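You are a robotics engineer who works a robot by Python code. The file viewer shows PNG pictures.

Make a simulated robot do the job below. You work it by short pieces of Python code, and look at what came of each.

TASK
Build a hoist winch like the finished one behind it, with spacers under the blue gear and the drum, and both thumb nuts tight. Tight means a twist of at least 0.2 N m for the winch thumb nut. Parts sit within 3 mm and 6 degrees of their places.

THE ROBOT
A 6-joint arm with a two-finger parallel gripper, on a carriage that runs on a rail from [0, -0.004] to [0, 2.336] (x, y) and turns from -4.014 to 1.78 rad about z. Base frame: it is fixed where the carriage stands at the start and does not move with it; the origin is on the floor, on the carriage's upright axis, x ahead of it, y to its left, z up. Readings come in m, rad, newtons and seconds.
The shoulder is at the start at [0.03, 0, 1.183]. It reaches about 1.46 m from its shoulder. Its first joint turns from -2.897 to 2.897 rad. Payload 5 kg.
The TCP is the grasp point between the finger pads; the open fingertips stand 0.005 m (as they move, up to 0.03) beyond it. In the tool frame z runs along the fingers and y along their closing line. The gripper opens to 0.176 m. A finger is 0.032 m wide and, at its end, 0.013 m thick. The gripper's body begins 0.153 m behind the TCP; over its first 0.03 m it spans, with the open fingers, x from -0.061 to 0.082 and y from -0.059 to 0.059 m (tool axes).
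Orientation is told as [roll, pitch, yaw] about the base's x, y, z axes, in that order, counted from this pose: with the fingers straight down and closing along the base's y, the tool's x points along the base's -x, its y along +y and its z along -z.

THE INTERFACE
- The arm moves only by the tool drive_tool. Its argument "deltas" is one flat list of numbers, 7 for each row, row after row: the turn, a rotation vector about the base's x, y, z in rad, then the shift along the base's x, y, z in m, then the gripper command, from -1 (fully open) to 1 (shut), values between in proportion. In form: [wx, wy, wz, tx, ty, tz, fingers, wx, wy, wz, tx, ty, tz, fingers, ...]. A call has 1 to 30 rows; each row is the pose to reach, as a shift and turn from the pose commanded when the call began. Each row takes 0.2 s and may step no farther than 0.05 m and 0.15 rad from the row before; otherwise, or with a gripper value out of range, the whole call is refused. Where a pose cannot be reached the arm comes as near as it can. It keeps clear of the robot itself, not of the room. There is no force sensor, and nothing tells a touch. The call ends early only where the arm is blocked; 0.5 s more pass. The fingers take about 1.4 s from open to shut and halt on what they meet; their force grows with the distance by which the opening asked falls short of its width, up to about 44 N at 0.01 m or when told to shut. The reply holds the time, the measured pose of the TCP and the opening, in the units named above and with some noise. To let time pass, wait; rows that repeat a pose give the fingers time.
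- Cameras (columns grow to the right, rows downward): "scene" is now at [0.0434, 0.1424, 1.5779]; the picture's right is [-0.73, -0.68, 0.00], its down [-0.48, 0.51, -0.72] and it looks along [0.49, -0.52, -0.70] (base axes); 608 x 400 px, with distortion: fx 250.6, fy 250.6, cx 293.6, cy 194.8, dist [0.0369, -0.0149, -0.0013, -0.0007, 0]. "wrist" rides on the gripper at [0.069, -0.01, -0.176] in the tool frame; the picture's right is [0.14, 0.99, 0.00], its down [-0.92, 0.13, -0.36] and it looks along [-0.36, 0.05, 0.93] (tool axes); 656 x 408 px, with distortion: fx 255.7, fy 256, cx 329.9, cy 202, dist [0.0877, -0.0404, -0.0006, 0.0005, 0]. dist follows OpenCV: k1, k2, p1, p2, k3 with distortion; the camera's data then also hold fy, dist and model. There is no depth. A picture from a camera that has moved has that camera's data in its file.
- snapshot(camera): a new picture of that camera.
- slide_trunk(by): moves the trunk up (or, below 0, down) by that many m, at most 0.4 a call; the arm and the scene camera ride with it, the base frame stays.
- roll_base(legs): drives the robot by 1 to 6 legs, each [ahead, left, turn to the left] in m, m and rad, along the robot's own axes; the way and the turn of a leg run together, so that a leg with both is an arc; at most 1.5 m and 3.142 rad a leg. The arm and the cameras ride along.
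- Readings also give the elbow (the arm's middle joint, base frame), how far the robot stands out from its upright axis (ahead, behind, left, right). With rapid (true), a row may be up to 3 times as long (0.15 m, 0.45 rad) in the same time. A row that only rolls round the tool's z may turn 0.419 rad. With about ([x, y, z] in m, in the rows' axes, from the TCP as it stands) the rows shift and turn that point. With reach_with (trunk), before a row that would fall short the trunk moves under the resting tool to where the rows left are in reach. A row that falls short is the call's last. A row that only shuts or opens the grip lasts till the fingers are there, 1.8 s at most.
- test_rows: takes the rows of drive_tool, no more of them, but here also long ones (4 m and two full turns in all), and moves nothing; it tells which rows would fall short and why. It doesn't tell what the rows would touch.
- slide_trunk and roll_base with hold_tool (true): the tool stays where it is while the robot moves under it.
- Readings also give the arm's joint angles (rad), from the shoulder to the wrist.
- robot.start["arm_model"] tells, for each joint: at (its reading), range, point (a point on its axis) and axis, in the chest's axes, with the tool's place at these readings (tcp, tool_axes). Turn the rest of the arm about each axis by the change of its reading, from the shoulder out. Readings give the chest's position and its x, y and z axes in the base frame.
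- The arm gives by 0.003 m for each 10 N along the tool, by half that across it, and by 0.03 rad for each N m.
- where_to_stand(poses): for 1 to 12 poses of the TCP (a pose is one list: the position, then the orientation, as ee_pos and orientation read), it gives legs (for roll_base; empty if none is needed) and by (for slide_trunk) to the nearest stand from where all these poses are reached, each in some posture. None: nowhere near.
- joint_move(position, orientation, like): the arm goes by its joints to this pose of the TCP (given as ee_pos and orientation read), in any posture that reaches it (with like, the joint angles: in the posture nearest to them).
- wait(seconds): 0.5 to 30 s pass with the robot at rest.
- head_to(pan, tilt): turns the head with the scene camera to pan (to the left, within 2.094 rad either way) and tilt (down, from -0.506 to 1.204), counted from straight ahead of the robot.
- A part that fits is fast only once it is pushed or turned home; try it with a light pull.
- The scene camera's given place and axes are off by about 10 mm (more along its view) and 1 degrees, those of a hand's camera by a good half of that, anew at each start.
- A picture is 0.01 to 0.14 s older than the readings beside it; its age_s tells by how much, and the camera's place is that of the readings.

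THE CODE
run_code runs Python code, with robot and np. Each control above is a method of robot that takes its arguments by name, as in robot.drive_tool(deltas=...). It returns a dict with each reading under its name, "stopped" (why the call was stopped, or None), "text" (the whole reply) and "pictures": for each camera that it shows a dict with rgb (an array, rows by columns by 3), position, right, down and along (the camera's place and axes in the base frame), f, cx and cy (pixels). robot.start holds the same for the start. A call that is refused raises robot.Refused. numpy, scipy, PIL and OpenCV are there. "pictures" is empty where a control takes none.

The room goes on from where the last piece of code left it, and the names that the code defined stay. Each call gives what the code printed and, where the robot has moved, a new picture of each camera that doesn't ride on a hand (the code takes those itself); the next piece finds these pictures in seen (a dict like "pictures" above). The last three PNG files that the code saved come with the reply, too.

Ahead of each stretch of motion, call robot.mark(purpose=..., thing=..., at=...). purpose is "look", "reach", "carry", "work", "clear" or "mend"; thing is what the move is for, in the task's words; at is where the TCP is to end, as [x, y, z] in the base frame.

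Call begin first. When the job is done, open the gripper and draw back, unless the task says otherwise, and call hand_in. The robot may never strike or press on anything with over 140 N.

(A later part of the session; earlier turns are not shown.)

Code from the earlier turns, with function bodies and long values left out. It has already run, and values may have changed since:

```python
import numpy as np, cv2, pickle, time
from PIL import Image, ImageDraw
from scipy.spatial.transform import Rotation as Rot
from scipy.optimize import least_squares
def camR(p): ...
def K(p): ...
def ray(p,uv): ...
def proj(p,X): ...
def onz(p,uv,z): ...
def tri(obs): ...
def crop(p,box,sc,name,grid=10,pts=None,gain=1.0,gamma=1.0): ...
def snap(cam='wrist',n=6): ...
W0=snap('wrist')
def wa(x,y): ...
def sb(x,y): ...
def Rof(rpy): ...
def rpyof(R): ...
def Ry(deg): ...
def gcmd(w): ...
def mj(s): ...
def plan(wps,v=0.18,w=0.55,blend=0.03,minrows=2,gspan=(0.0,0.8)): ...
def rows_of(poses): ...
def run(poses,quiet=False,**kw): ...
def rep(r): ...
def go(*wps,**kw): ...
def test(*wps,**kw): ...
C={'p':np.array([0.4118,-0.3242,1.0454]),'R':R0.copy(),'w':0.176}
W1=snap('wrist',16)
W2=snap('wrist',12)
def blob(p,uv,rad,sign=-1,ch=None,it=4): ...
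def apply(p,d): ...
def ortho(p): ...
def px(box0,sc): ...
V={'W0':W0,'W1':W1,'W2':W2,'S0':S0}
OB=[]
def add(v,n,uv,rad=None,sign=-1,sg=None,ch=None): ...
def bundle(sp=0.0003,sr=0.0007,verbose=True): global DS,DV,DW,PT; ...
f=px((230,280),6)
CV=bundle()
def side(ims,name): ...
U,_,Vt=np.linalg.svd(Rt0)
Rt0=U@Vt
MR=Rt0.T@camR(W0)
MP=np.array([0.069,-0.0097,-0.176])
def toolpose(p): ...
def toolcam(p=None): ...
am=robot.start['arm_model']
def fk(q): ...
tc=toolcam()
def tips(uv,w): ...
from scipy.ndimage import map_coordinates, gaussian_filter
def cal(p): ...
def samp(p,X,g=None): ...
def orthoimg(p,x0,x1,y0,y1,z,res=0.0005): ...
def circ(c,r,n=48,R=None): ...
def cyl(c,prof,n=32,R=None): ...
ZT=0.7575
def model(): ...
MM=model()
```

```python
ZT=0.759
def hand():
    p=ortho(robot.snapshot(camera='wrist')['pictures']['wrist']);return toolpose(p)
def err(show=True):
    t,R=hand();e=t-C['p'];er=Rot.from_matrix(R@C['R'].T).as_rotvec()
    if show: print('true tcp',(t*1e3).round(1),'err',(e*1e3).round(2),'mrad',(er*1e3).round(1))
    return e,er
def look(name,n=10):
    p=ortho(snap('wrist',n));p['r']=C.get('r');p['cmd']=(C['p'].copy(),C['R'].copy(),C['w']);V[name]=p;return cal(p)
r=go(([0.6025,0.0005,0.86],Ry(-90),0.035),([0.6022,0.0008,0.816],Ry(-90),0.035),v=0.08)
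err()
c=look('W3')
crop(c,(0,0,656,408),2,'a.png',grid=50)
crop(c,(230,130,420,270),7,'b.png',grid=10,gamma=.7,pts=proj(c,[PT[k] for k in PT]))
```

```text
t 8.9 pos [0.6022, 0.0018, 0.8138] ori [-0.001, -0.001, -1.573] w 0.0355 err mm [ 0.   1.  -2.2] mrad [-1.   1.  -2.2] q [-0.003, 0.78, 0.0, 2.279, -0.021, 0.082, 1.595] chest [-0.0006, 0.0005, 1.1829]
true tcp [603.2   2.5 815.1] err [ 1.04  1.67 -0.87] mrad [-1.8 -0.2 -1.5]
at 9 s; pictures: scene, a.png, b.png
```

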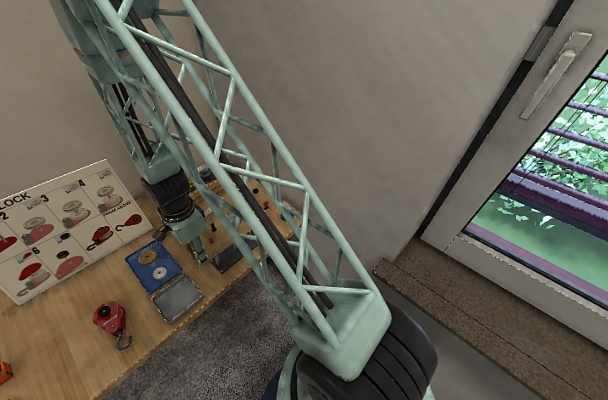

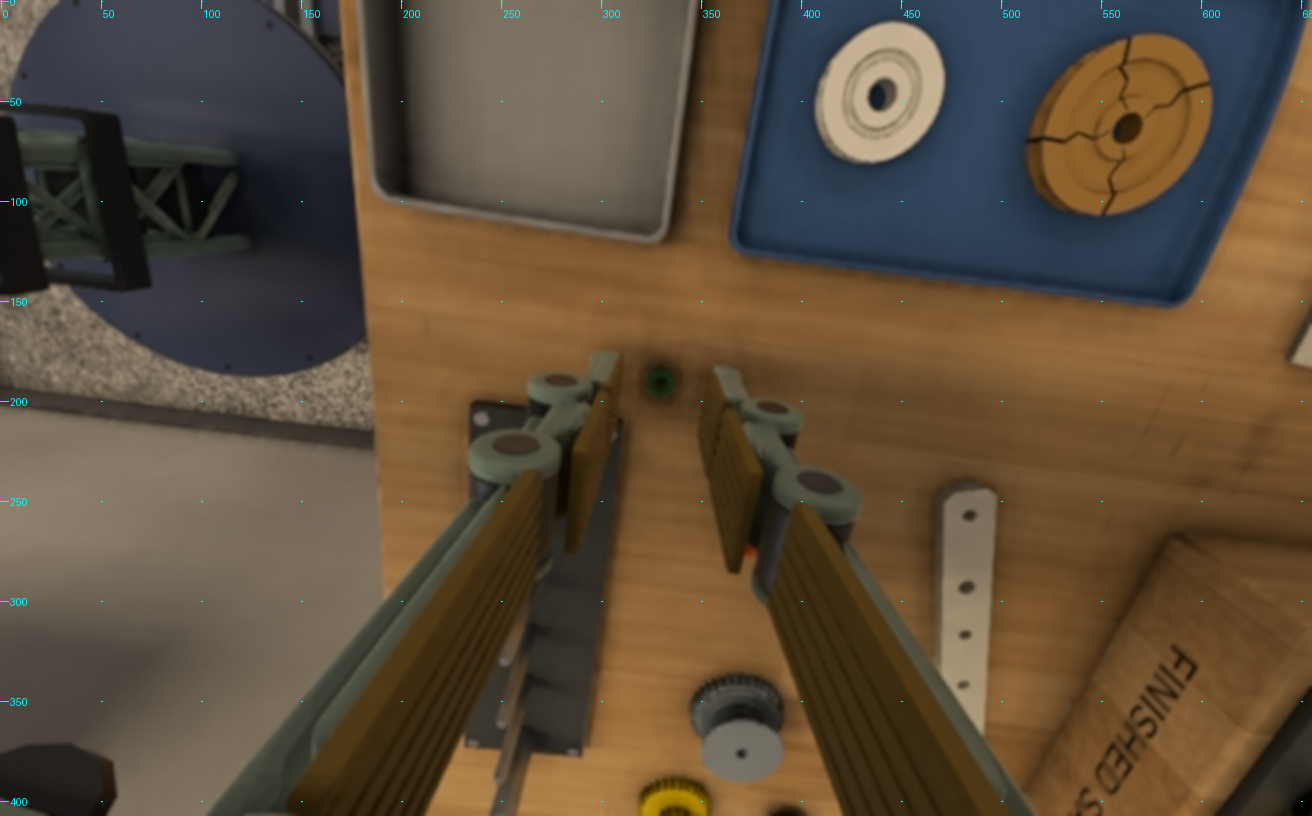

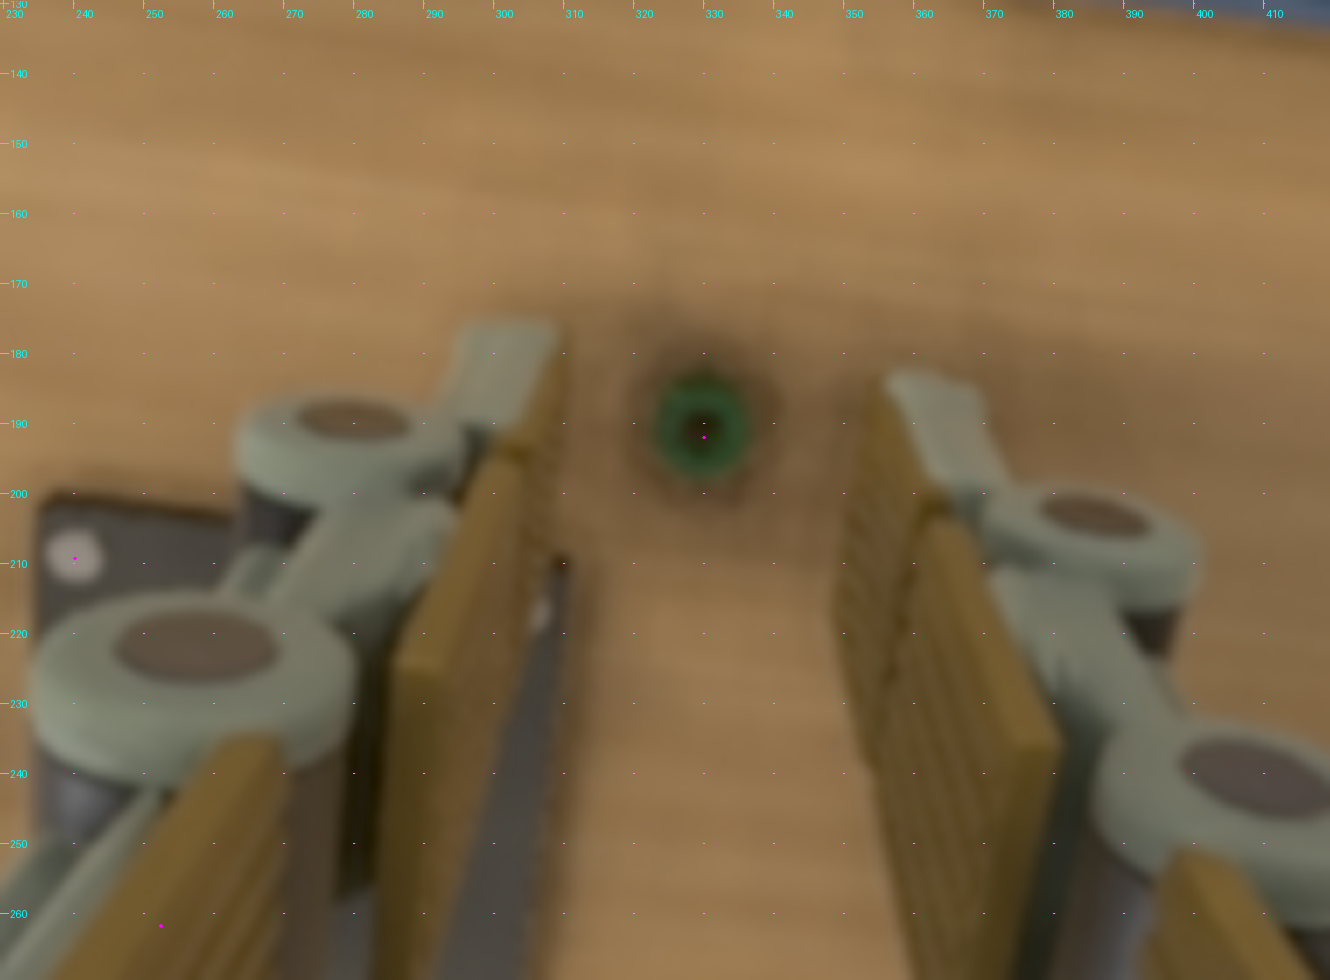

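```python
def tipz(Ln,Rn,Rf,w):
    def res(x):
        X=np.array([[0.0164,x[1]-w/2,x[0]],[0.0164,x[1]+w/2,x[0]],[-0.0156,x[1]+w/2,x[0]]])
        return (proj(toolcam(),X)-np.array([Ln,Rn,Rf])).ravel()
    s=least_squares(res,[0.02,0]);print('z,y0',(s.x*1e3).round(2),s.fun.round(2))
tipz((310.7,175.7),(354.3,182.3),(348.3,217.5),0.0355)
add('W3','green',(329.8,191.0),sg=.25);add('W3','sc3',(240,209),5.5,1,sg=.25)
add('W3','barB',(484.2,257.2),5);add('W3','bar5',(483,293.3),5.5);add('W3','bar4',(482.2,317),4.5);add('W3','bar3',(481.2,342.3),4.5);add('W3','drumtop',(370.4,376.5),4,sg=.2)
CV=bundle()
robot.mark(purpose='reach',thing='green spacer',at=[0.603,0.002,0.791])
r=robot.slide_trunk(by=-0.14,hold_tool=True);print(r['text']);C['r']=r
err()
```

```text
z,y0 [29.37 -0.11] [ 0.72  1.   -0.37 -0.05 -0.47 -0.36]
cost 19.70582689597015 n 93 DW [ 1.31 -4.73 -0.82  5.74 -5.77  3.04] sd [0.6  1.8  4.44 1.25 1.64 2.  ] DS [ -1.1 -10.5   5.2 -10.1  17.2 -19.3]
W0 [-0.01  0.04 -0.04 -0.2  -0.01 -0.09]
W1 [ 0.01 -0.05  0.04  0.09 -0.02 -0.08]
W2 [-0.08 -0.12 -0.09  0.07 -0.11  0.48]
W3 [ 0.08  0.11  0.09  0.08  0.1  -0.27]
bar2 [ 805.8 -187.3  767.2] [0.4 0.4 4.8] W0:[ 0.1 -0.1] W1:[-0.  0.] W2:[0. 0.] S0:[0.1 0.1]
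bar3 [ 795.4 -152.9  767. ] [0.4 0.4 4.8] W0:[-0.   0.1] W1:[-0. -0.] S0:[ 0.1 -0.1] W3:[-0. -0.]
bar4 [ 785.2 -118.4  766.8] [0.4 0.4 4.8] W0:[-0. -0.] W1:[0.  0.1] S0:[0.1 0.1] W3:[-0.  0.]
bar5 [776.1 -88.2 766.7] [0.3 0.4 4.8] W0:[-0.  0.] W1:[-0. -0.] S0:[0.1 0.2] W3:[ 0. -0.]
barA [ 818.8 -229.9  767.2] [0.5 0.5 4.8] W0:[-0. -0.] W1:[0.1 0.1] W2:[-0.1  0. ] S0:[0.1 0.1]
barB [763.3 -46.1 766.7] [0.3 0.4 4.8] W0:[-0.  -0.2] W1:[0. 0.] S0:[-0.  0.] W3:[0. 0.]
bluetop [ 536.7 -369.5  795.8] [0.8 0.8 4.8] W0:[ 0.1 -0.1] W2:[0.2 0.1] S0:[0.1 0. ]
drumtop [ 675.3 -199.2  786.9] [0.4 0.5 4.8] W0:[-0.1 -0.1] W1:[ 0.  -0.4] W2:[0.  0.1] S0:[ 0.2 -0.1] W3:[ 0.2 -0.1]
green [603.1   1.9 766.8] [0.5 0.5 4.8] W1:[-0.   0.1] W2:[-0.  -0.4] S0:[-0.3  0.2] W3:[-0.1  0.2]
nut1 [ 744.3 -373.7  773.4] [0.8 1.  4.9] W0:[-0.2  0.5] W1:[0.1 0.1] W2:[-0.3 -0. ] S0:[0.2 0.1]
nut2 [ 722.7 -288.6  773.5] [0.6 0.7 4.8] W0:[0.2 0.3] W1:[-0.1 -0. ] W2:[-0.1 -0.1] S0:[-0.1 -0.1]
pin1 [ 552.  -184.1  821.5] [0.7 0.8 4.8] W0:[-0.1  0. ] W2:[-0.2 -0.2] S0:[-0.1 -0.5]
pin2 [ 551.6 -148.3  821.4] [0.6 0.8 4.8] W0:[-0. -0.] W2:[-0.1 -0.1] S0:[-0.1 -0.5]
pin3 [ 551.5 -112.4  820.9] [0.6 0.8 4.8] W0:[0. 0.] W2:[-0.  -0.1] S0:[ 0.3 -0.4]
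red [656.5 -73.8 776.3] [0.4 0.5 4.8] W0:[-0.   0.4] W1:[-0.1 -0.1] W2:[ 0.  -0.2] S0:[-0.1 -0.1]
sc1 [ 521.6 -238.5  767.1] [0.5 0.7 4.8] W0:[-0.  0.] W2:[-0. -0.]
sc2 [ 581.2 -238.5  767. ] [0.6 0.8 4.8] W0:[ 0.  -0.1] W2:[0. 0.]
sc3 [522.1 -26.9 766.6] [0.9 1.1 5.2] W2:[0.1 0.1] S0:[-0.2  0.3] W3:[-0.1 -0. ]
shafttop [ 697.2 -113.   833.8] [0.5 0.5 4.8] W0:[0.1 0.2] W1:[-0.   0.1] W2:[-0.2  0.2] S0:[-0.2  0.7]
ssc1 [ 887.9 -289.8  836.4] [0.8 0.6 4.8] W0:[-0.  0.] W1:[ 0. -0.]
ssc2 [886.5 -76.7 838.9] [0.5 0.4 4.8] W1:[-0.  -0.1] W2:[ 0. -0.] W0:[0.5 0.6]
stub [552.1 -80.  783. ] [0.9 2.3 6.3] W2:[0.  0.1] S0:[-0.3  0.7]
stud1 [ 551.4 -228.6  831.8] [0.7 1.  4.8] W0:[-0.1  0.2] W2:[-0.1 -0.2] S0:[-0.  -0.4]
stud2 [551.5 -38.5 829.3] [0.9 1.8 5.9] W2:[-0. -0.] S0:[ 0.2 -0.4]
yeltop [ 650.  -284.8  804.7] [0.5 0.6 4.8] W0:[-0.1  0. ] W1:[ 0. -0.] W2:[0.1 0. ] S0:[-0.2  0.7]
time: 11.6
ee_pos: [0.6022, 0.0013, 0.8158]
orientation: [0.001, -0.001, -1.573]
grip_width: 0.0355
joint angles: [-0.003, 0.539, 0.0, 2.262, -0.005, 0.339, 1.58]
elbow: [0.4032, 0.0002, 1.578]
trunk travel left (down, up): [-0.01, 0.34]
robot x, y, heading: [0.0001, 0.0035, 0.001]
stands out: [0.661, 0.247, 2.566, 0.247]
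chest position: [-0.0004, -0.0001, 1.0431]
chest axes: [[1.0, 0.0, 0.0001], [0.0, 1.0, 0.0], [-0.0001, 0.0, 1.0]]
head pan, tilt: [-0.819, 0.77]
true tcp [602.4   2.  816.7] err [0.25 1.22 0.66] mrad [-2.2 -1.3  0.3]
at 12 s; pictures: scene
```

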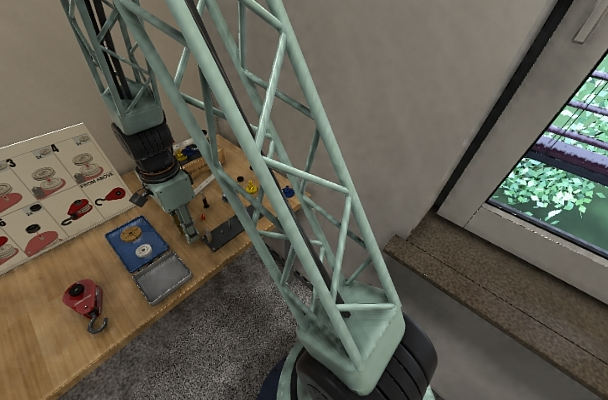

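```python
r=go(([0.6027,0.0006,0.7912],Ry(-90),0.035),v=0.05)
e,er=err()
t,_=hand()
if 0.7893<t[2]<0.7925:
    r=run([(C['p'].copy(),C['R'],0.0)])
    err()
c=look('W4')
crop(c,(270,150,390,260),10,'b.png',grid=10,gamma=.6,pts=proj(c,cyl([*PT['green'][:2],0],[(ZT+.009,.0065),(ZT+.009,.003)],20)))
```

```text
t 12.8 pos [0.6027, 0.0008, 0.7911] ori [-0.001, -0.001, -1.573] w 0.0355 err mm [ 0.   0.2 -0.1] mrad [-1.   1.  -2.2] q [-0.002, 0.581, 0.0, 2.267, -0.005, 0.293, 1.58] chest [-0.0003, -0.0002, 1.0431]
true tcp [605.1   2.2 792.1] err [2.43 1.62 0.88] mrad [-1.  -0.7  0.1]
t 13.6 pos [0.6027, 0.0008, 0.7913] ori [-0.001, -0.001, -1.573] w 0.0127 err mm [0.  0.2 0.1] mrad [-1.   1.  -2.2] q [-0.002, 0.581, 0.0, 2.267, -0.005, 0.293, 1.58] chest [-0.0003, -0.0001, 1.0431]
true tcp [605.1   2.2 792.4] err [2.41 1.64 1.18] mrad [-0.9 -1.2  0. ]
at 14 s; pictures: scene, b.png
```

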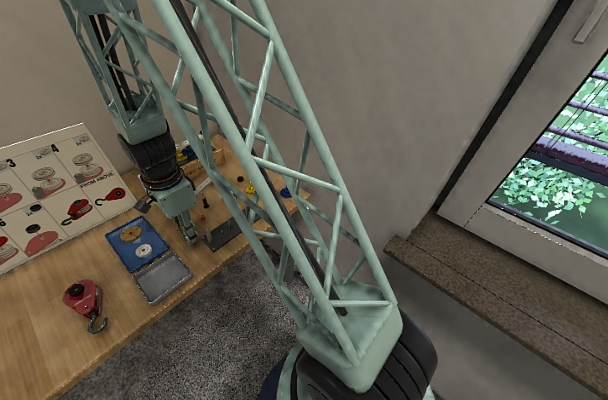

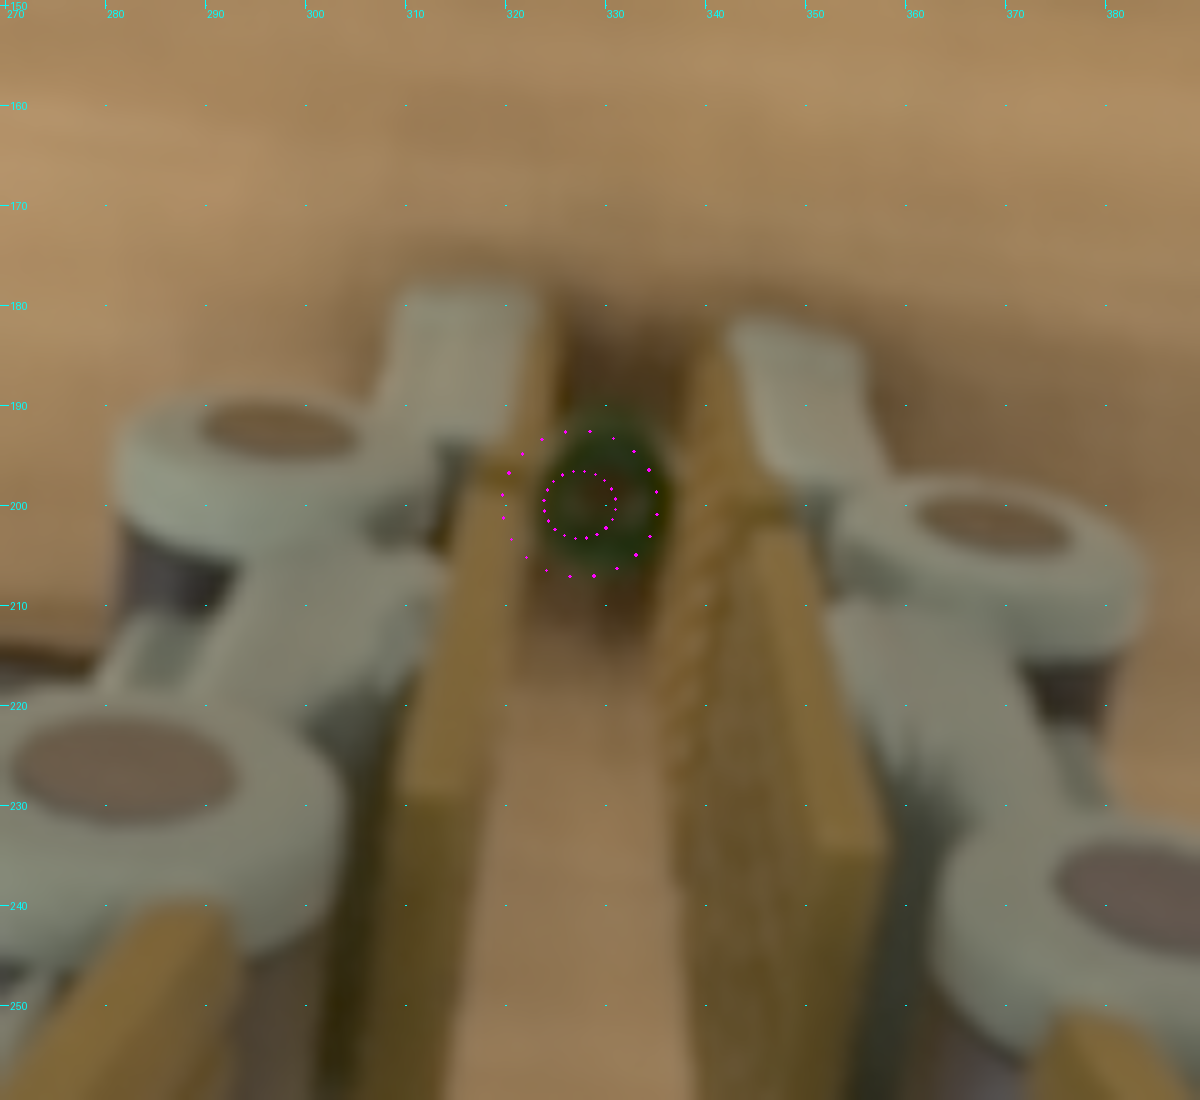

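```python
crop(c,(0,0,656,408),2,'a.png',grid=50,pts=proj(c,[PT[k] for k in PT]))
def chk(c,names):
    for n,rad,sg in names:
        u=proj(c,PT[n])[0];b=blob(c,u,rad,sg);print(n,u.round(2),(np.array(b)-u).round(2))
chk(c,[('barB',5.5,-1),('bar5',6,-1),('bar4',5,-1),('bar3',4.5,-1),('drumtop',4,-1)])
for k in ('W0','W1','W2','W3','W4'):
    t,R=toolpose(V[k]);rr=V[k].get('r') or robot.start;t2,R2=fk(rr['joint angles']);t2=t2+rr['chest position']
    print(k,'cam-ee',((t-rr['ee_pos'])*1e3).round(1),'fk-ee',((t2-rr['ee_pos'])*1e3).round(1),(Rot.from_matrix(R@R2.T).as_rotvec()*1e3).round(1))
```

```text
barB [496.58 271.23] [1.65 0.35]
bar5 [494.25 309.53] [1.7  0.53]
bar4 [492.95 334.62] [1.62 0.58]
bar3 [491.31 360.95] [1.77 0.67]
drumtop [371.82 398.81] [0.98 0.56]
W0 cam-ee [-0.2  1.1 -1. ] fk-ee [-1.3  0.3 -1.1] [-0.3 -0.3 -0. ]
W1 cam-ee [0.6 1.1 0.3] fk-ee [ 0.1  0.3 -0.8] [-0.8 -0.4 -1.3]
W2 cam-ee [1.6 2.1 0.7] fk-ee [0.4 1.6 0.1] [ 0.8  1.1 -0.8]
W3 cam-ee [1.  0.7 1.3] fk-ee [-0.1 -0.2  1.2] [-0.1  0.4 -1.3]
W4 cam-ee [2.4 1.4 1.1] fk-ee [ 0.6 -0.3 -0.1] [ 0.6 -0.6  2.3]
at 14 s; pictures: a.png
```

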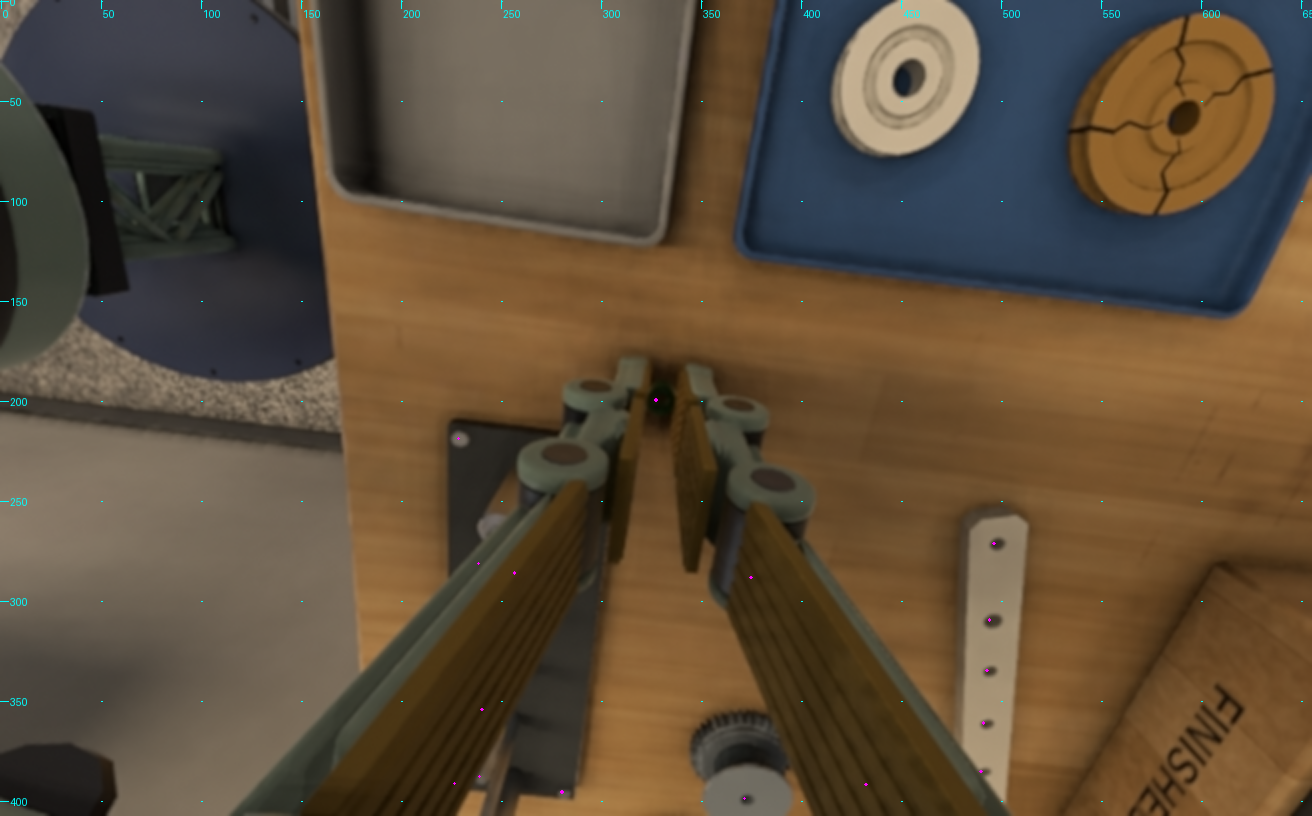

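```python
for n,rad in (('barB',5.5),('bar5',6),('bar4',5),('bar3',4.5),('drumtop',4)): add('W4',n,proj(c,PT[n])[0]+[1.5,.5],rad,sg=.2)
add('W4','sc3',proj(c,PT['sc3'])[0],6,1,sg=.25)
robot.mark(purpose='carry',thing='green spacer',at=[0.5516,-0.1483,0.80])
Rm=Ry(-90)
r=go(([0.6027,-0.002,0.835],Rm,0),([0.590,-0.04,0.872],Rm,0),([0.556,-0.135,0.874],Rm,0),([0.5513,-0.1488,0.862],Rm,0),v=0.13)
err()
c=look('W5',16)
crop(c,(0,0,656,408),2,'a.png',grid=50,pts=proj(c,[PT[k] for k in PT]))
crop(c,(280,130,380,240),10,'b.png',grid=10,gamma=.6,pts=proj(c,[PT[k] for k in PT]))
```

```text
t 16.2 pos [0.5519, -0.1493, 0.8623] ori [-0.001, 0.0, -1.573] w 0.0127 err mm [ 0.6 -0.5  0.3] mrad [ 0.   1.  -2.2] q [0.278, 0.443, 0.0, 2.3, 0.002, 0.398, 1.293] chest [-0.0003, -0.0002, 1.0431]
true tcp [ 552.3 -147.4  862.5] err [1.01 1.36 0.46] mrad [-0.7 -0.5 -1.3]
at 16 s; pictures: scene, a.png, b.png
```

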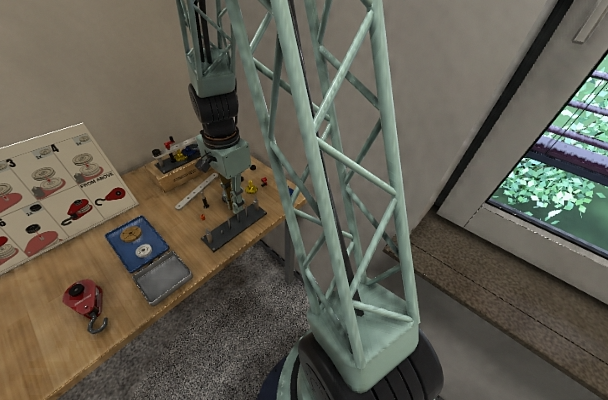

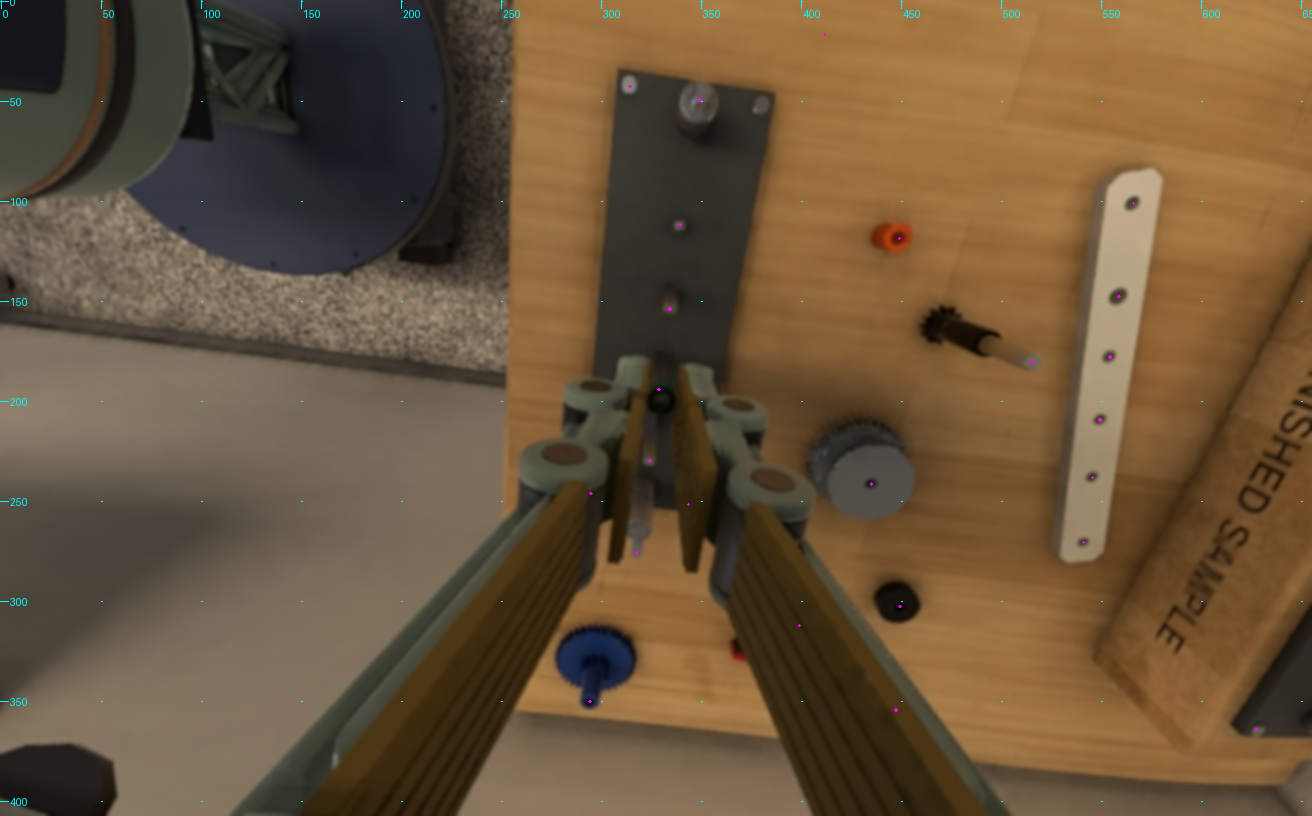

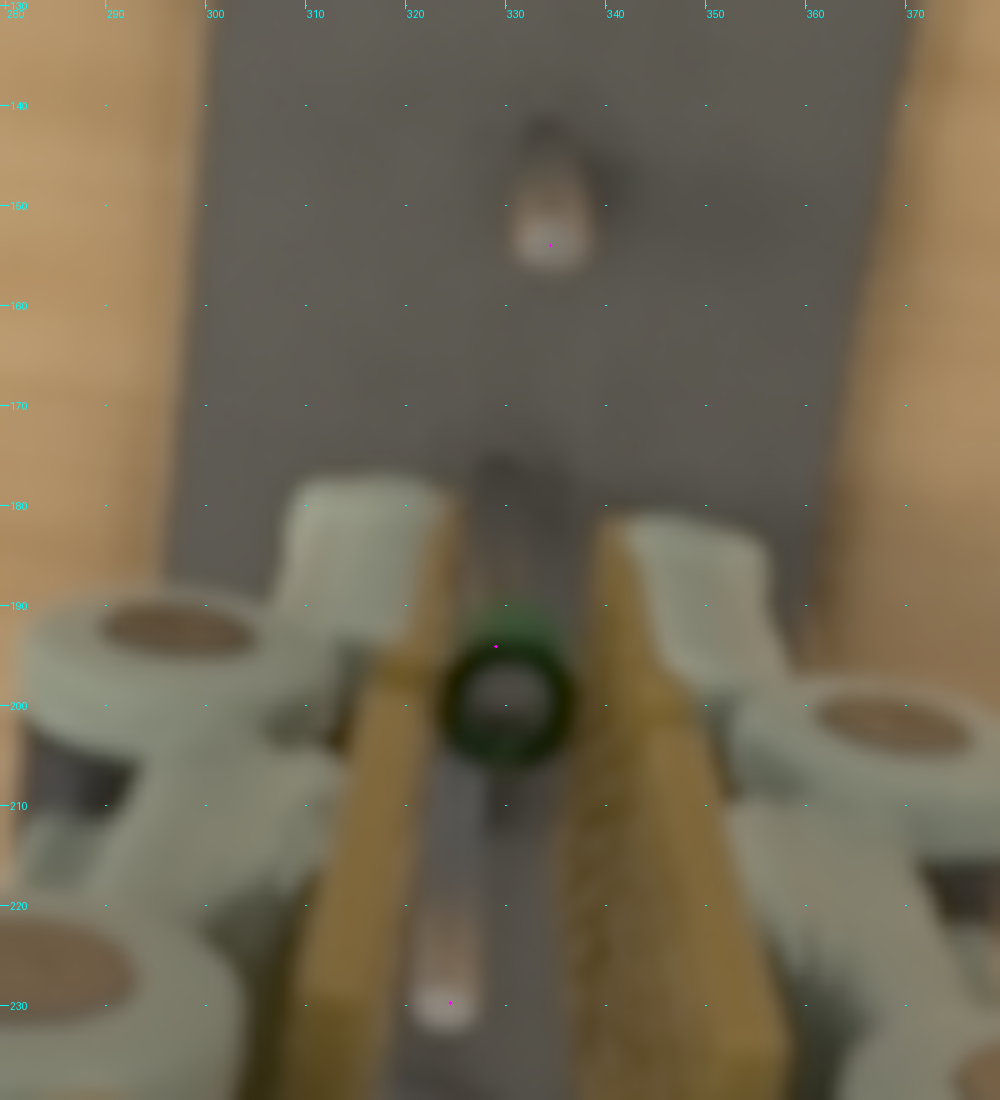

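```python
side([crop(c,(300,25,395,125),8,None,grid=10,gamma=.7,pts=proj(c,[PT[k] for k in PT])),crop(c,(275,215,345,365),6,None,grid=10,gamma=.7,pts=proj(c,[PT[k] for k in PT]))],'a.png')
crop(c,(400,75,595,320),5,'b.png',grid=10,gamma=.8,pts=proj(c,[PT[k] for k in PT]))
side([crop(c,(312,180,348,216),22,None,grid=5,gamma=.55),crop(cal(V['W4']),(312,180,348,216),22,None,grid=5,gamma=.55)],'c.png')
```

```text
at 16 s; pictures: a.png, b.png, c.png
```

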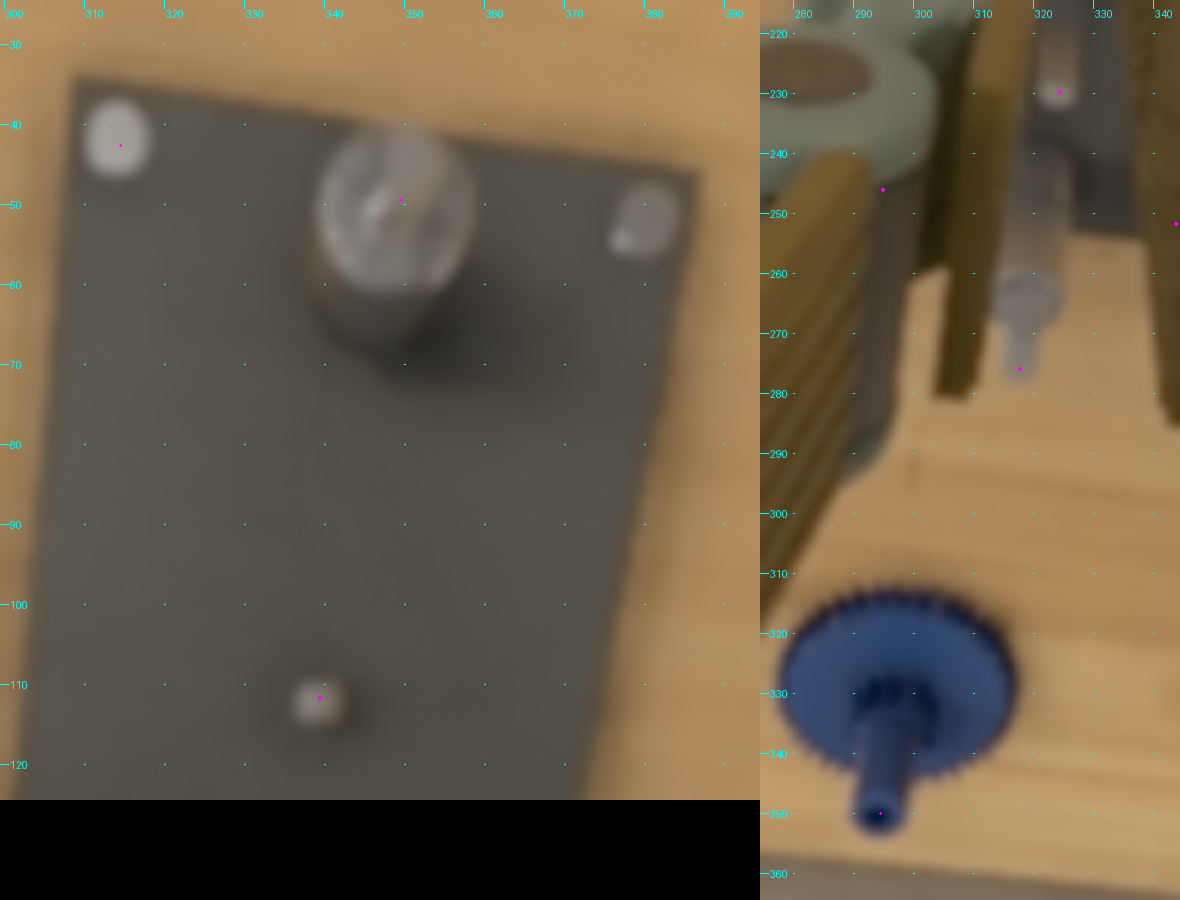

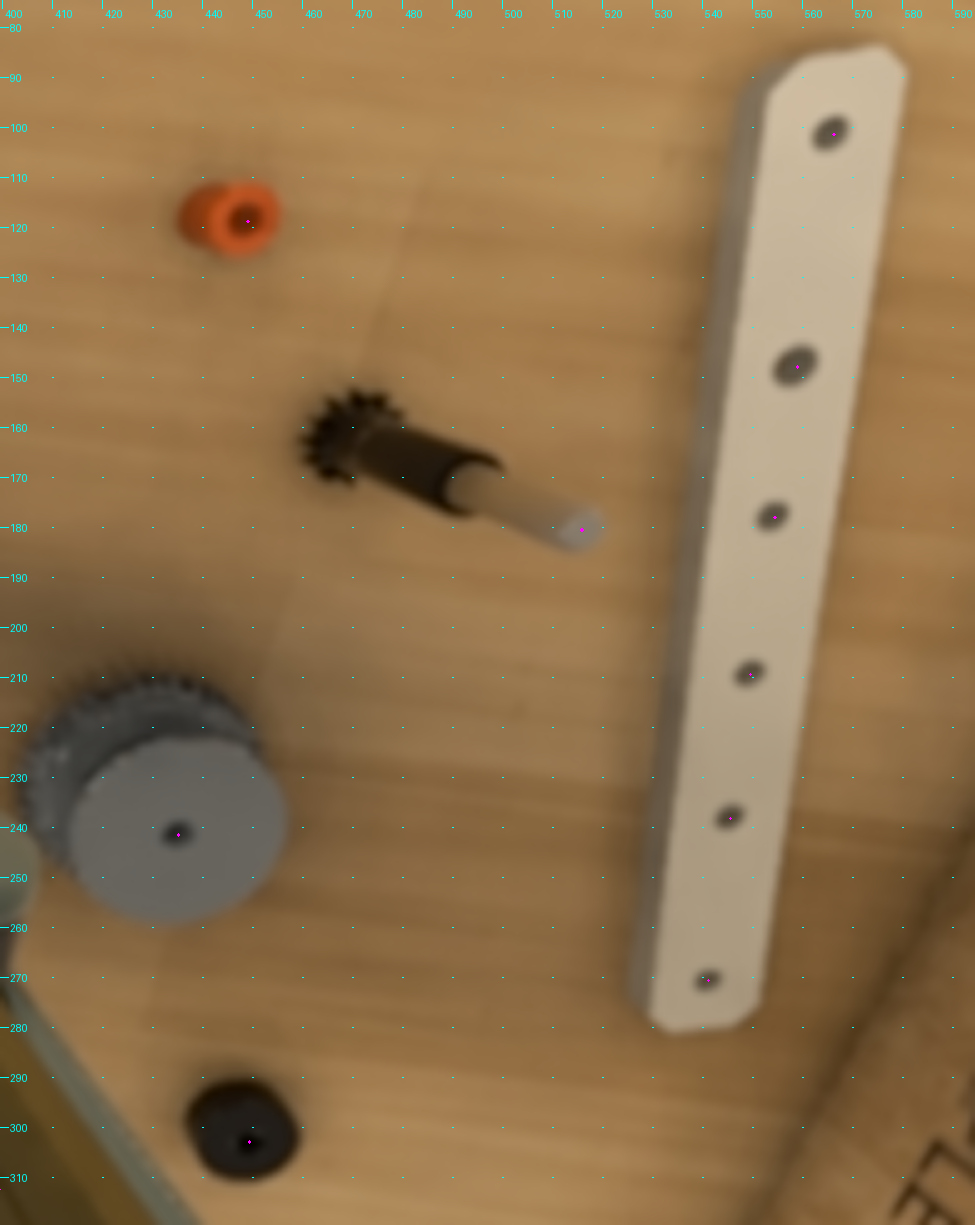

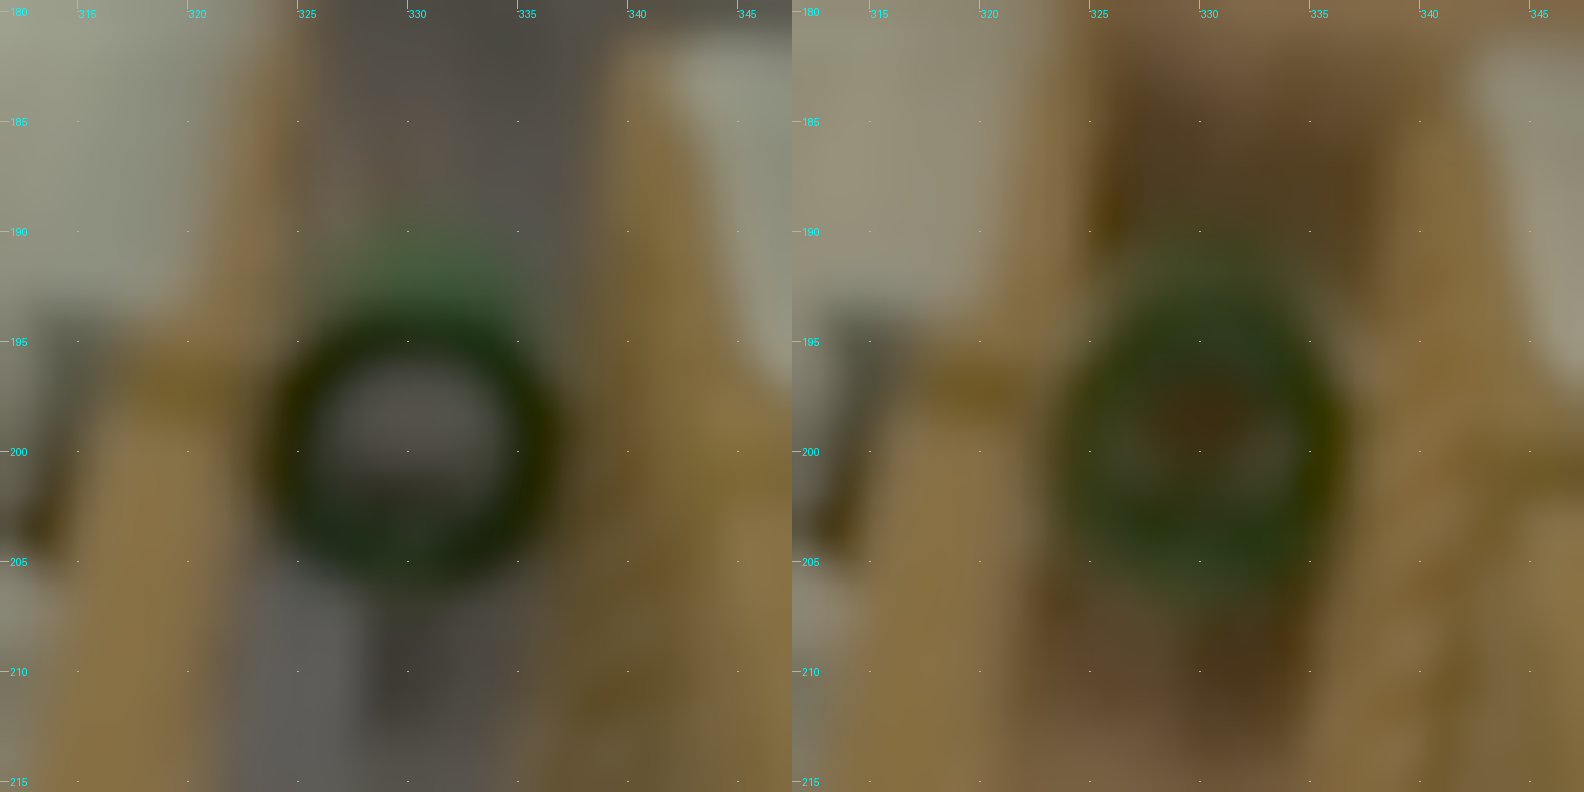

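```python
for n,rad in (('barB',6),('bar5',6.5),('bar4',5.5),('bar3',5),('bar2',5),('barA',4.5),('drumtop',4.5)): add('W5',n,proj(c,PT[n])[0],rad)
add('W5','sc3',(314,41.7),6,1);add('W5','sc4',(380.1,52),sg=.3);add('W5','stub',(339,112.2),sg=.3);add('W5','pin3',(334.3,153.5),sg=.3);add('W5','pin1',(323.9,229.8),sg=.3)
add('W5','stud1',(317.5,275.8),sg=.5);add('W5','bluetop',(294.3,350.4),sg=.3);add('W5','red',(448.4,118.5),sg=.25);add('W5','shafttop',(515.6,180.5),sg=.5);add('W5','nut2',(449,303),sg=.4)
add('W5','stud2',(350.2,44.5),sg=.8)
f=px((230,145),7);add('W2','post2',f(308,434),sg=.4);add('W5','post2',(349,50.2),sg=.5)
add('W5','post1',(319,264.5),sg=.6);f=px((230,280),6);add('W2','post1',f(206,393),sg=.6)
FING=[((0.016,-0.08795,0.005),(210.5,172.0)),((-0.016,-0.08795,0.005),(211.8,213.7)),((0.016,0.08795,0.005),(450.5,204.3)),((-0.016,0.08795,0.005),(438.6,241.5))]
def bundle(sp=0.0008,sr=0.0007,verbose=True,show=None):
    global DW,DS,PT,DV
    names=sorted({o[1] for o in OB if sum(q[1]==o[1] for q in OB)>1})
    vs=[k for k in V if k[0]=='W' and any(o[0]==k for o in OB)]
    X0=[PT[n] if n in PT else tri([(V[o[0]],o[2]) for o in OB if o[1]==n])[0] for n in names]
    x0=np.r_[DW,DS,np.zeros(6*len(vs)),np.ravel(X0)]
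    byv={k:[o for o in OB if o[0]==k and o[1] in names] for k in V}
    idx={k:[names.index(o[1]) for o in os] for k,os in byv.items()}
    q0={k:W0[k] for k in('f','fy','cx','cy','dist')};q0['position']=MP.copy();q0['right'],q0['down'],q0['along']=MR.T
    def cams(x):
        c={k:apply(apply(V[k],x[:6]),x[12+6*i:18+6*i]) for i,k in enumerate(vs)}
        for k in V:
            if k[0]=='S': c[k]=apply(V[k],x[6:12])
        return c
    def res(x):
        c=cams(x);P=x[12+6*len(vs):].reshape(-1,3);out=[];g=lambda n:P[names.index(n)]
        for k,os in byv.items():
            if not os: continue
            pr=proj(c[k],P[idx[k]])
            out.append(((pr-np.array([o[2] for o in os]))/np.array([o[3] for o in os])[:,None]).ravel())
        out+= [x[:3]/0.005,x[3:6]/0.008,x[6:9]/0.01,x[9:12]/0.015]
        d=x[12:12+6*len(vs)].reshape(-1,6);out+=[d[:,:3].ravel()/sp,d[:,3:].ravel()/sr]
        out.append((proj(apply(q0,x[:6]),[a for a,b in FING])-np.array([b for a,b in FING])).ravel()/0.5)
        for grp in (['sc1','sc2','sc3','sc4'],['barA','bar2','bar3','bar4','bar5','barB'],['pin1','pin2','pin3'],['stud1','stud2'],['post1','post2']):
            z=np.array([g(n)[2] for n in grp]);out.append((z-z.mean())/0.00015)
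        a=(g('sc1')+g('sc2'))[:2]/2;b=(g('sc3')+g('sc4'))[:2]/2;u=(b-a)/np.linalg.norm(b-a);nn=np.array([u[1],-u[0]])
        out.append(np.array([(g(n)[:2]-a)@nn for n in('stud1','post1','pin1','pin2','pin3','stub','post2','stud2')])/0.0001)
        out.append(np.array([(g('stud1')-g('post1'))[1],(g('stud2')-g('post2'))[1]])/0.0001)
        for h,pn in (('barA','stud1'),('bar2','pin1'),('bar4','pin3'),('bar5','stub'),('barB','stud2')):
            out.append([(np.linalg.norm((g(h)-g('bar3'))[:2])-np.linalg.norm((g(pn)-g('pin2'))[:2]))/0.00015])
        return np.concatenate(out)
    s=least_squares(res,x0,loss='soft_l1',f_scale=2.0,x_scale=1e-3)
    x=s.x;cov=np.linalg.inv(s.jac.T@s.jac);sd=np.sqrt(np.diag(cov))
    DW,DS=x[:6],x[6:12];P=x[12+6*len(vs):].reshape(-1,3);PT={n:P[i] for i,n in enumerate(names)};c=cams(x)
    DV={k:x[12+6*i:18+6*i] for i,k in enumerate(vs)}
    print('cost',round(s.cost,1),'n',len(s.fun)-len(x),'DW',(DW*1e3).round(2),'sd',(sd[:6]*1e3).round(2))
    if verbose:
        for k in vs:
            t,R=truetool(c[k]);t0,R0_=toolpose(V[k]);rr=V[k].get('r') or robot.start
            print(k,'true-cam',((t-t0)*1e3).round(2),'true-ee',((t-rr['ee_pos'])*1e3).round(2),'true-cmd',((t-V[k]['cmd'][0])*1e3).round(2) if 'cmd' in V[k] else '')
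        for i,n in enumerate(names):
            if show is None or n in show: print(n,(PT[n]*1e3).round(1),' '.join('%s:%s'%(o[0],np.round(proj(c[o[0]],PT[n])[0]-o[2],1)) for o in OB if o[1]==n))
    return c
def truetool(c):
    tc=toolcam();R=camR(c)@camR(tc).T;return np.array(c['position'])-R@tc['position'],R
def intool(uv,z):
    return onz(toolcam(),[uv],z)[0]
CV=bundle()
t4,R4=truetool(CV['W4']);ztop=t4[2]-(ZT+.009);print('ztop in tool',ztop)
h=intool((330.0,199.9),ztop);print('held',h*1e3)
t,R=truetool(CV['W5']);b=t+R@(h+[0,0,.009]);print('bottom',b*1e3,'need',(PT['pin2']-b)*1e3)
```

```text
cost 32.6 n 182 DW [ 1.21 -4.24 -0.4   7.35 -6.04  2.01] sd [0.38 0.29 0.39 1.03 1.41 1.57]
W0 true-cam [0.24 0.03 0.6 ] true-ee [ 0.02  1.12 -0.41] true-cmd 
W1 true-cam [-0.14  0.21 -0.13] true-ee [0.47 1.31 0.18] true-cmd 
W2 true-cam [-0.06  0.27  0.21] true-ee [1.49 2.32 0.93] true-cmd 
W3 true-cam [ 0.12 -0.06  0.07] true-ee [1.16 0.6  1.4 ] true-cmd [ 1.16  1.6  -0.8 ]
W4 true-cam [-0.89 -0.21 -0.7 ] true-ee [1.52 1.23 0.38] true-cmd [1.52 1.43 0.48]
W5 true-cam [ 0.62 -0.17 -0.1 ] true-ee [1.03 1.69 0.06] true-cmd [1.63 1.19 0.36]
bar2 [ 806.1 -187.3  766.4] W0:[ 0.1 -0.1] W1:[-0.1  0.1] W2:[ 0. -0.] S0:[0.1 0.1] W5:[-0.  0.]
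bar3 [ 795.5 -152.9  766.4] W0:[0.  0.1] W1:[-0.  0.] S0:[ 0.1 -0.1] W3:[ 0.1 -0. ] W4:[-0.1 -0. ] W5:[-0.1  0. ]
bar4 [ 785.2 -118.4  766.3] W0:[-0. -0.] W1:[0. 0.] S0:[0.1 0.1] W3:[-0.  0.] W4:[-0.  0.] W5:[ 0. -0.]
bar5 [776.  -88.3 766.3] W0:[-0.  0.] W1:[ 0.  -0.1] S0:[0.1 0.2] W3:[0. 0.] W4:[-0.1  0. ] W5:[ 0.1 -0. ]
barA [ 819.1 -229.8  766.4] W0:[-0.1 -0. ] W1:[0.1 0.2] W2:[-0.1  0.1] S0:[0.  0.1] W5:[-0.1 -0.1]
barB [763.2 -46.2 766.3] W0:[-0.  -0.1] W1:[ 0. -0.] S0:[0.  0.1] W3:[-0.1  0. ] W4:[0. 0.] W5:[0.1 0. ]
bluetop [ 537.  -369.7  795.4] W0:[ 0.1 -0.1] W2:[0.2 0.2] S0:[0.1 0. ] W5:[ 0.  -0.1]
drumtop [ 675.3 -199.3  786.4] W0:[-0.1 -0.2] W1:[ 0.1 -0.4] W2:[0. 0.] S0:[ 0.2 -0. ] W3:[ 0.3 -0.2] W4:[0.2 0.1] W5:[-0.1  0. ]
green [603.    1.7 766.6] W1:[0.  0.1] W2:[-0.  -0.3] S0:[-0.2  0.2] W3:[-0.1  0.2]
nut1 [ 744.7 -374.   772.5] W0:[-0.3  0.4] W1:[0.2 0.2] W2:[-0.3  0.1] S0:[0.2 0.1]
nut2 [ 722.9 -288.8  772.8] W0:[0.1 0.2] W1:[-0.1 -0. ] W2:[-0.1 -0.1] S0:[-0.1 -0.1] W5:[ 0.1 -0.1]
pin1 [ 551.8 -184.3  821.3] W0:[-0.1 -0.2] W2:[-0.5 -0.2] S0:[-0.  -0.5] W5:[-0.2 -0.2]
pin2 [ 551.8 -148.3  821.2] W0:[0.  0.1] W2:[ 0.  -0.1] S0:[-0.1 -0.5]
pin3 [ 551.8 -112.3  821.2] W0:[0.2 0.3] W2:[ 0.1 -0. ] S0:[ 0.2 -0.5] W5:[0.2 0.1]
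post1 [ 551.6 -228.7  813. ] W5:[-0.5 -0. ] W2:[0.3 0.2]
post2 [552.  -36.8 813. ] W2:[0.4 0.2] W5:[-0.3  0.1]
red [656.4 -73.9 775.8] W0:[-0.   0.3] W1:[-0.2 -0.2] W2:[-0.1 -0.2] S0:[ 0. -0.] W5:[0.1 0. ]
sc1 [ 521.8 -238.6  766.9] W0:[0. 0.] W2:[-0.  0.]
sc2 [ 581.5 -238.4  766.9] W0:[0.1 0. ] W2:[0.1 0.1]
sc3 [522.  -26.9 767. ] W2:[0.1 0.1] S0:[-0.2  0.3] W3:[-0.2 -0.1] W4:[ 0.  -0.2] W5:[0.  0.1]
sc4 [582.1 -26.7 766.9] W2:[-0.  0.] W5:[ 0.1 -0.1]
shafttop [ 697.3 -113.2  833.6] W0:[0.  0.3] W1:[-0.2  0.1] W2:[-0.2  0.4] S0:[-0.1  0.7] W5:[ 0.  -0.2]
ssc1 [ 888.3 -289.7  835.8] W0:[-0.  0.] W1:[ 0. -0.]
ssc2 [886.6 -76.5 838.4] W1:[-0. -0.] W2:[ 0. -0.] W0:[0.5 0.6]
stub [552.  -80.8 781.9] W2:[0.1 0.1] S0:[-0.   0.7] W5:[-0.2 -0.1]
stud1 [ 551.6 -228.7  831.8] W0:[-0.1  0.2] W2:[-0.2  0. ] S0:[-0.  -0.5] W5:[0.  0.2]
stud2 [552.  -36.8 831.9] W2:[ 0.1 -0.6] S0:[-0.4 -0.5] W5:[0.3 0.5]
yeltop [ 650.2 -285.   804.3] W0:[-0.1 -0.1] W1:[ 0.1 -0. ] W2:[0.  0.1] S0:[-0.2  0.7]
ztop in tool 0.023676351829990283
held [ 0.13874422 -0.10766142 23.67635183]
bottom [ 552.84338142 -147.47842693  829.6824907 ] need [-1.05404918 -0.78967357 -8.43783972]
at 16 s; pictures: none, as the robot has not moved
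```

```python
ZT=0.7585;ZP=0.7665
LM={'sc1':(.0036,1),'sc2':(.0036,1),'sc3':(.0036,1),'sc4':(.0036,1),'barA':(.0030,-1),'bar2':(.0030,-1),'bar3':(.0030,-1),'bar4':(.0030,-1),'bar5':(.0040,-1),'barB':(.0030,-1),'drumtop':(.003,-1),'stub':(.0023,1),'ssc1':(.0036,1),'ssc2':(.0036,1)}
def locate(c,names,extra=(),verbose=True,sp=0.001,sr=0.0008):
    obs=[]
    for n in names:
        u=proj(c,PT[n])[0]
        if not(8<u[0]<648 and 8<u[1]<400): continue
        rr,sg=LM[n];e=proj(c,circ(PT[n],rr,16));rad=np.linalg.norm(e-u,axis=1).max()+1.8
        b=np.array(blob(c,u,rad,sg,it=6))
        if np.linalg.norm(b-u)<3.5: obs.append((n,PT[n],b,0.15))
        else: print('skip',n)
    obs+=[(n,PT[n],np.array(uv,float),s) for n,uv,s in extra]
    X=np.array([o[1] for o in obs]);U=np.array([o[2] for o in obs]);S=np.array([o[3] for o in obs])[:,None]
    f=lambda x:np.r_[((proj(apply(c,x),X)-U)/S).ravel(),x[:3]/sp,x[3:]/sr]
    s=least_squares(f,np.zeros(6),loss='soft_l1',f_scale=1.5,x_scale=1e-3);c2=apply(c,s.x)
    t,R=truetool(c2)
    if verbose: print('loc',(t*1e3).round(2),'true-cmd',((t-C['p'])*1e3).round(2),'rot',(Rot.from_matrix(R@C['R'].T).as_rotvec()*1e3).round(1),' '.join('%s%s'%(o[0],np.round(proj(c2,o[1])[0]-o[2],1)) for o in obs))
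    return c2,t,R
BAR=['barA','bar2','bar3','bar4','bar5','barB']
h=intool((330.0,199.9),0.0242);hb=h+[0,0,.009]
c2,t,R=locate(c,['sc3','stub','drumtop']+BAR)
d=PT['pin2']+[0,0,0.002]-(t+R@hb);print(d*1e3)
r=go((C['p']+d,Rm,0),v=0.03)
c=look('W6',16);c2,t,R=locate(c,['sc3','stub','drumtop']+BAR)
print('need',(PT['pin2']-(t+R@hb))*1e3)
crop(c,(305,165,355,240),14,'c.png',grid=5,gamma=.55,pts=proj(c2,np.vstack([cyl(t+R@h,[(0,.0065),(0,.003)],16),cyl(PT['pin2'],[(0,.0025),(-.03,.0025)],12)])))
```

```text
loc [ 552.83 -147.42  862.28] true-cmd [1.53 1.38 0.28] rot [-1.3 -1.4 -1.9] sc3[-0.   0.1] stub[-0.1 -0. ] drumtop[-0.1  0.1] barA[-0.1 -0.2] bar2[-0. -0.] bar3[-0.1  0. ] bar4[ 0.1 -0. ] bar5[ 0.1 -0. ] barB[0.2 0. ]
[-1.00155566 -0.7462283  -5.8312473 ]
t 17.0 pos [0.5504, -0.1496, 0.8543] ori [-0.001, -0.001, -1.573] w 0.0127 err mm [ 0.1 -0.1 -1.9] mrad [-1.   1.  -2.2] q [0.278, 0.452, 0.0, 2.307, -0.005, 0.38, 1.299] chest [-0.0002, -0.0001, 1.0431]
loc [ 551.48 -147.56  855.46] true-cmd [ 1.18  1.99 -0.71] rot [-1.2 -0.  -1.2] sc3[-0.  0.] stub[ 0.  -0.2] drumtop[0.2 0.2] barA[0.1 0. ] bar2[-0.   0.1] bar3[-0.1 -0.1] bar4[-0.  0.] bar5[-0.1 -0. ] barB[-0.  -0.1]
need [ 0.39434333 -0.61958438 -1.01481871]
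at 17 s; pictures: scene, c.png
```

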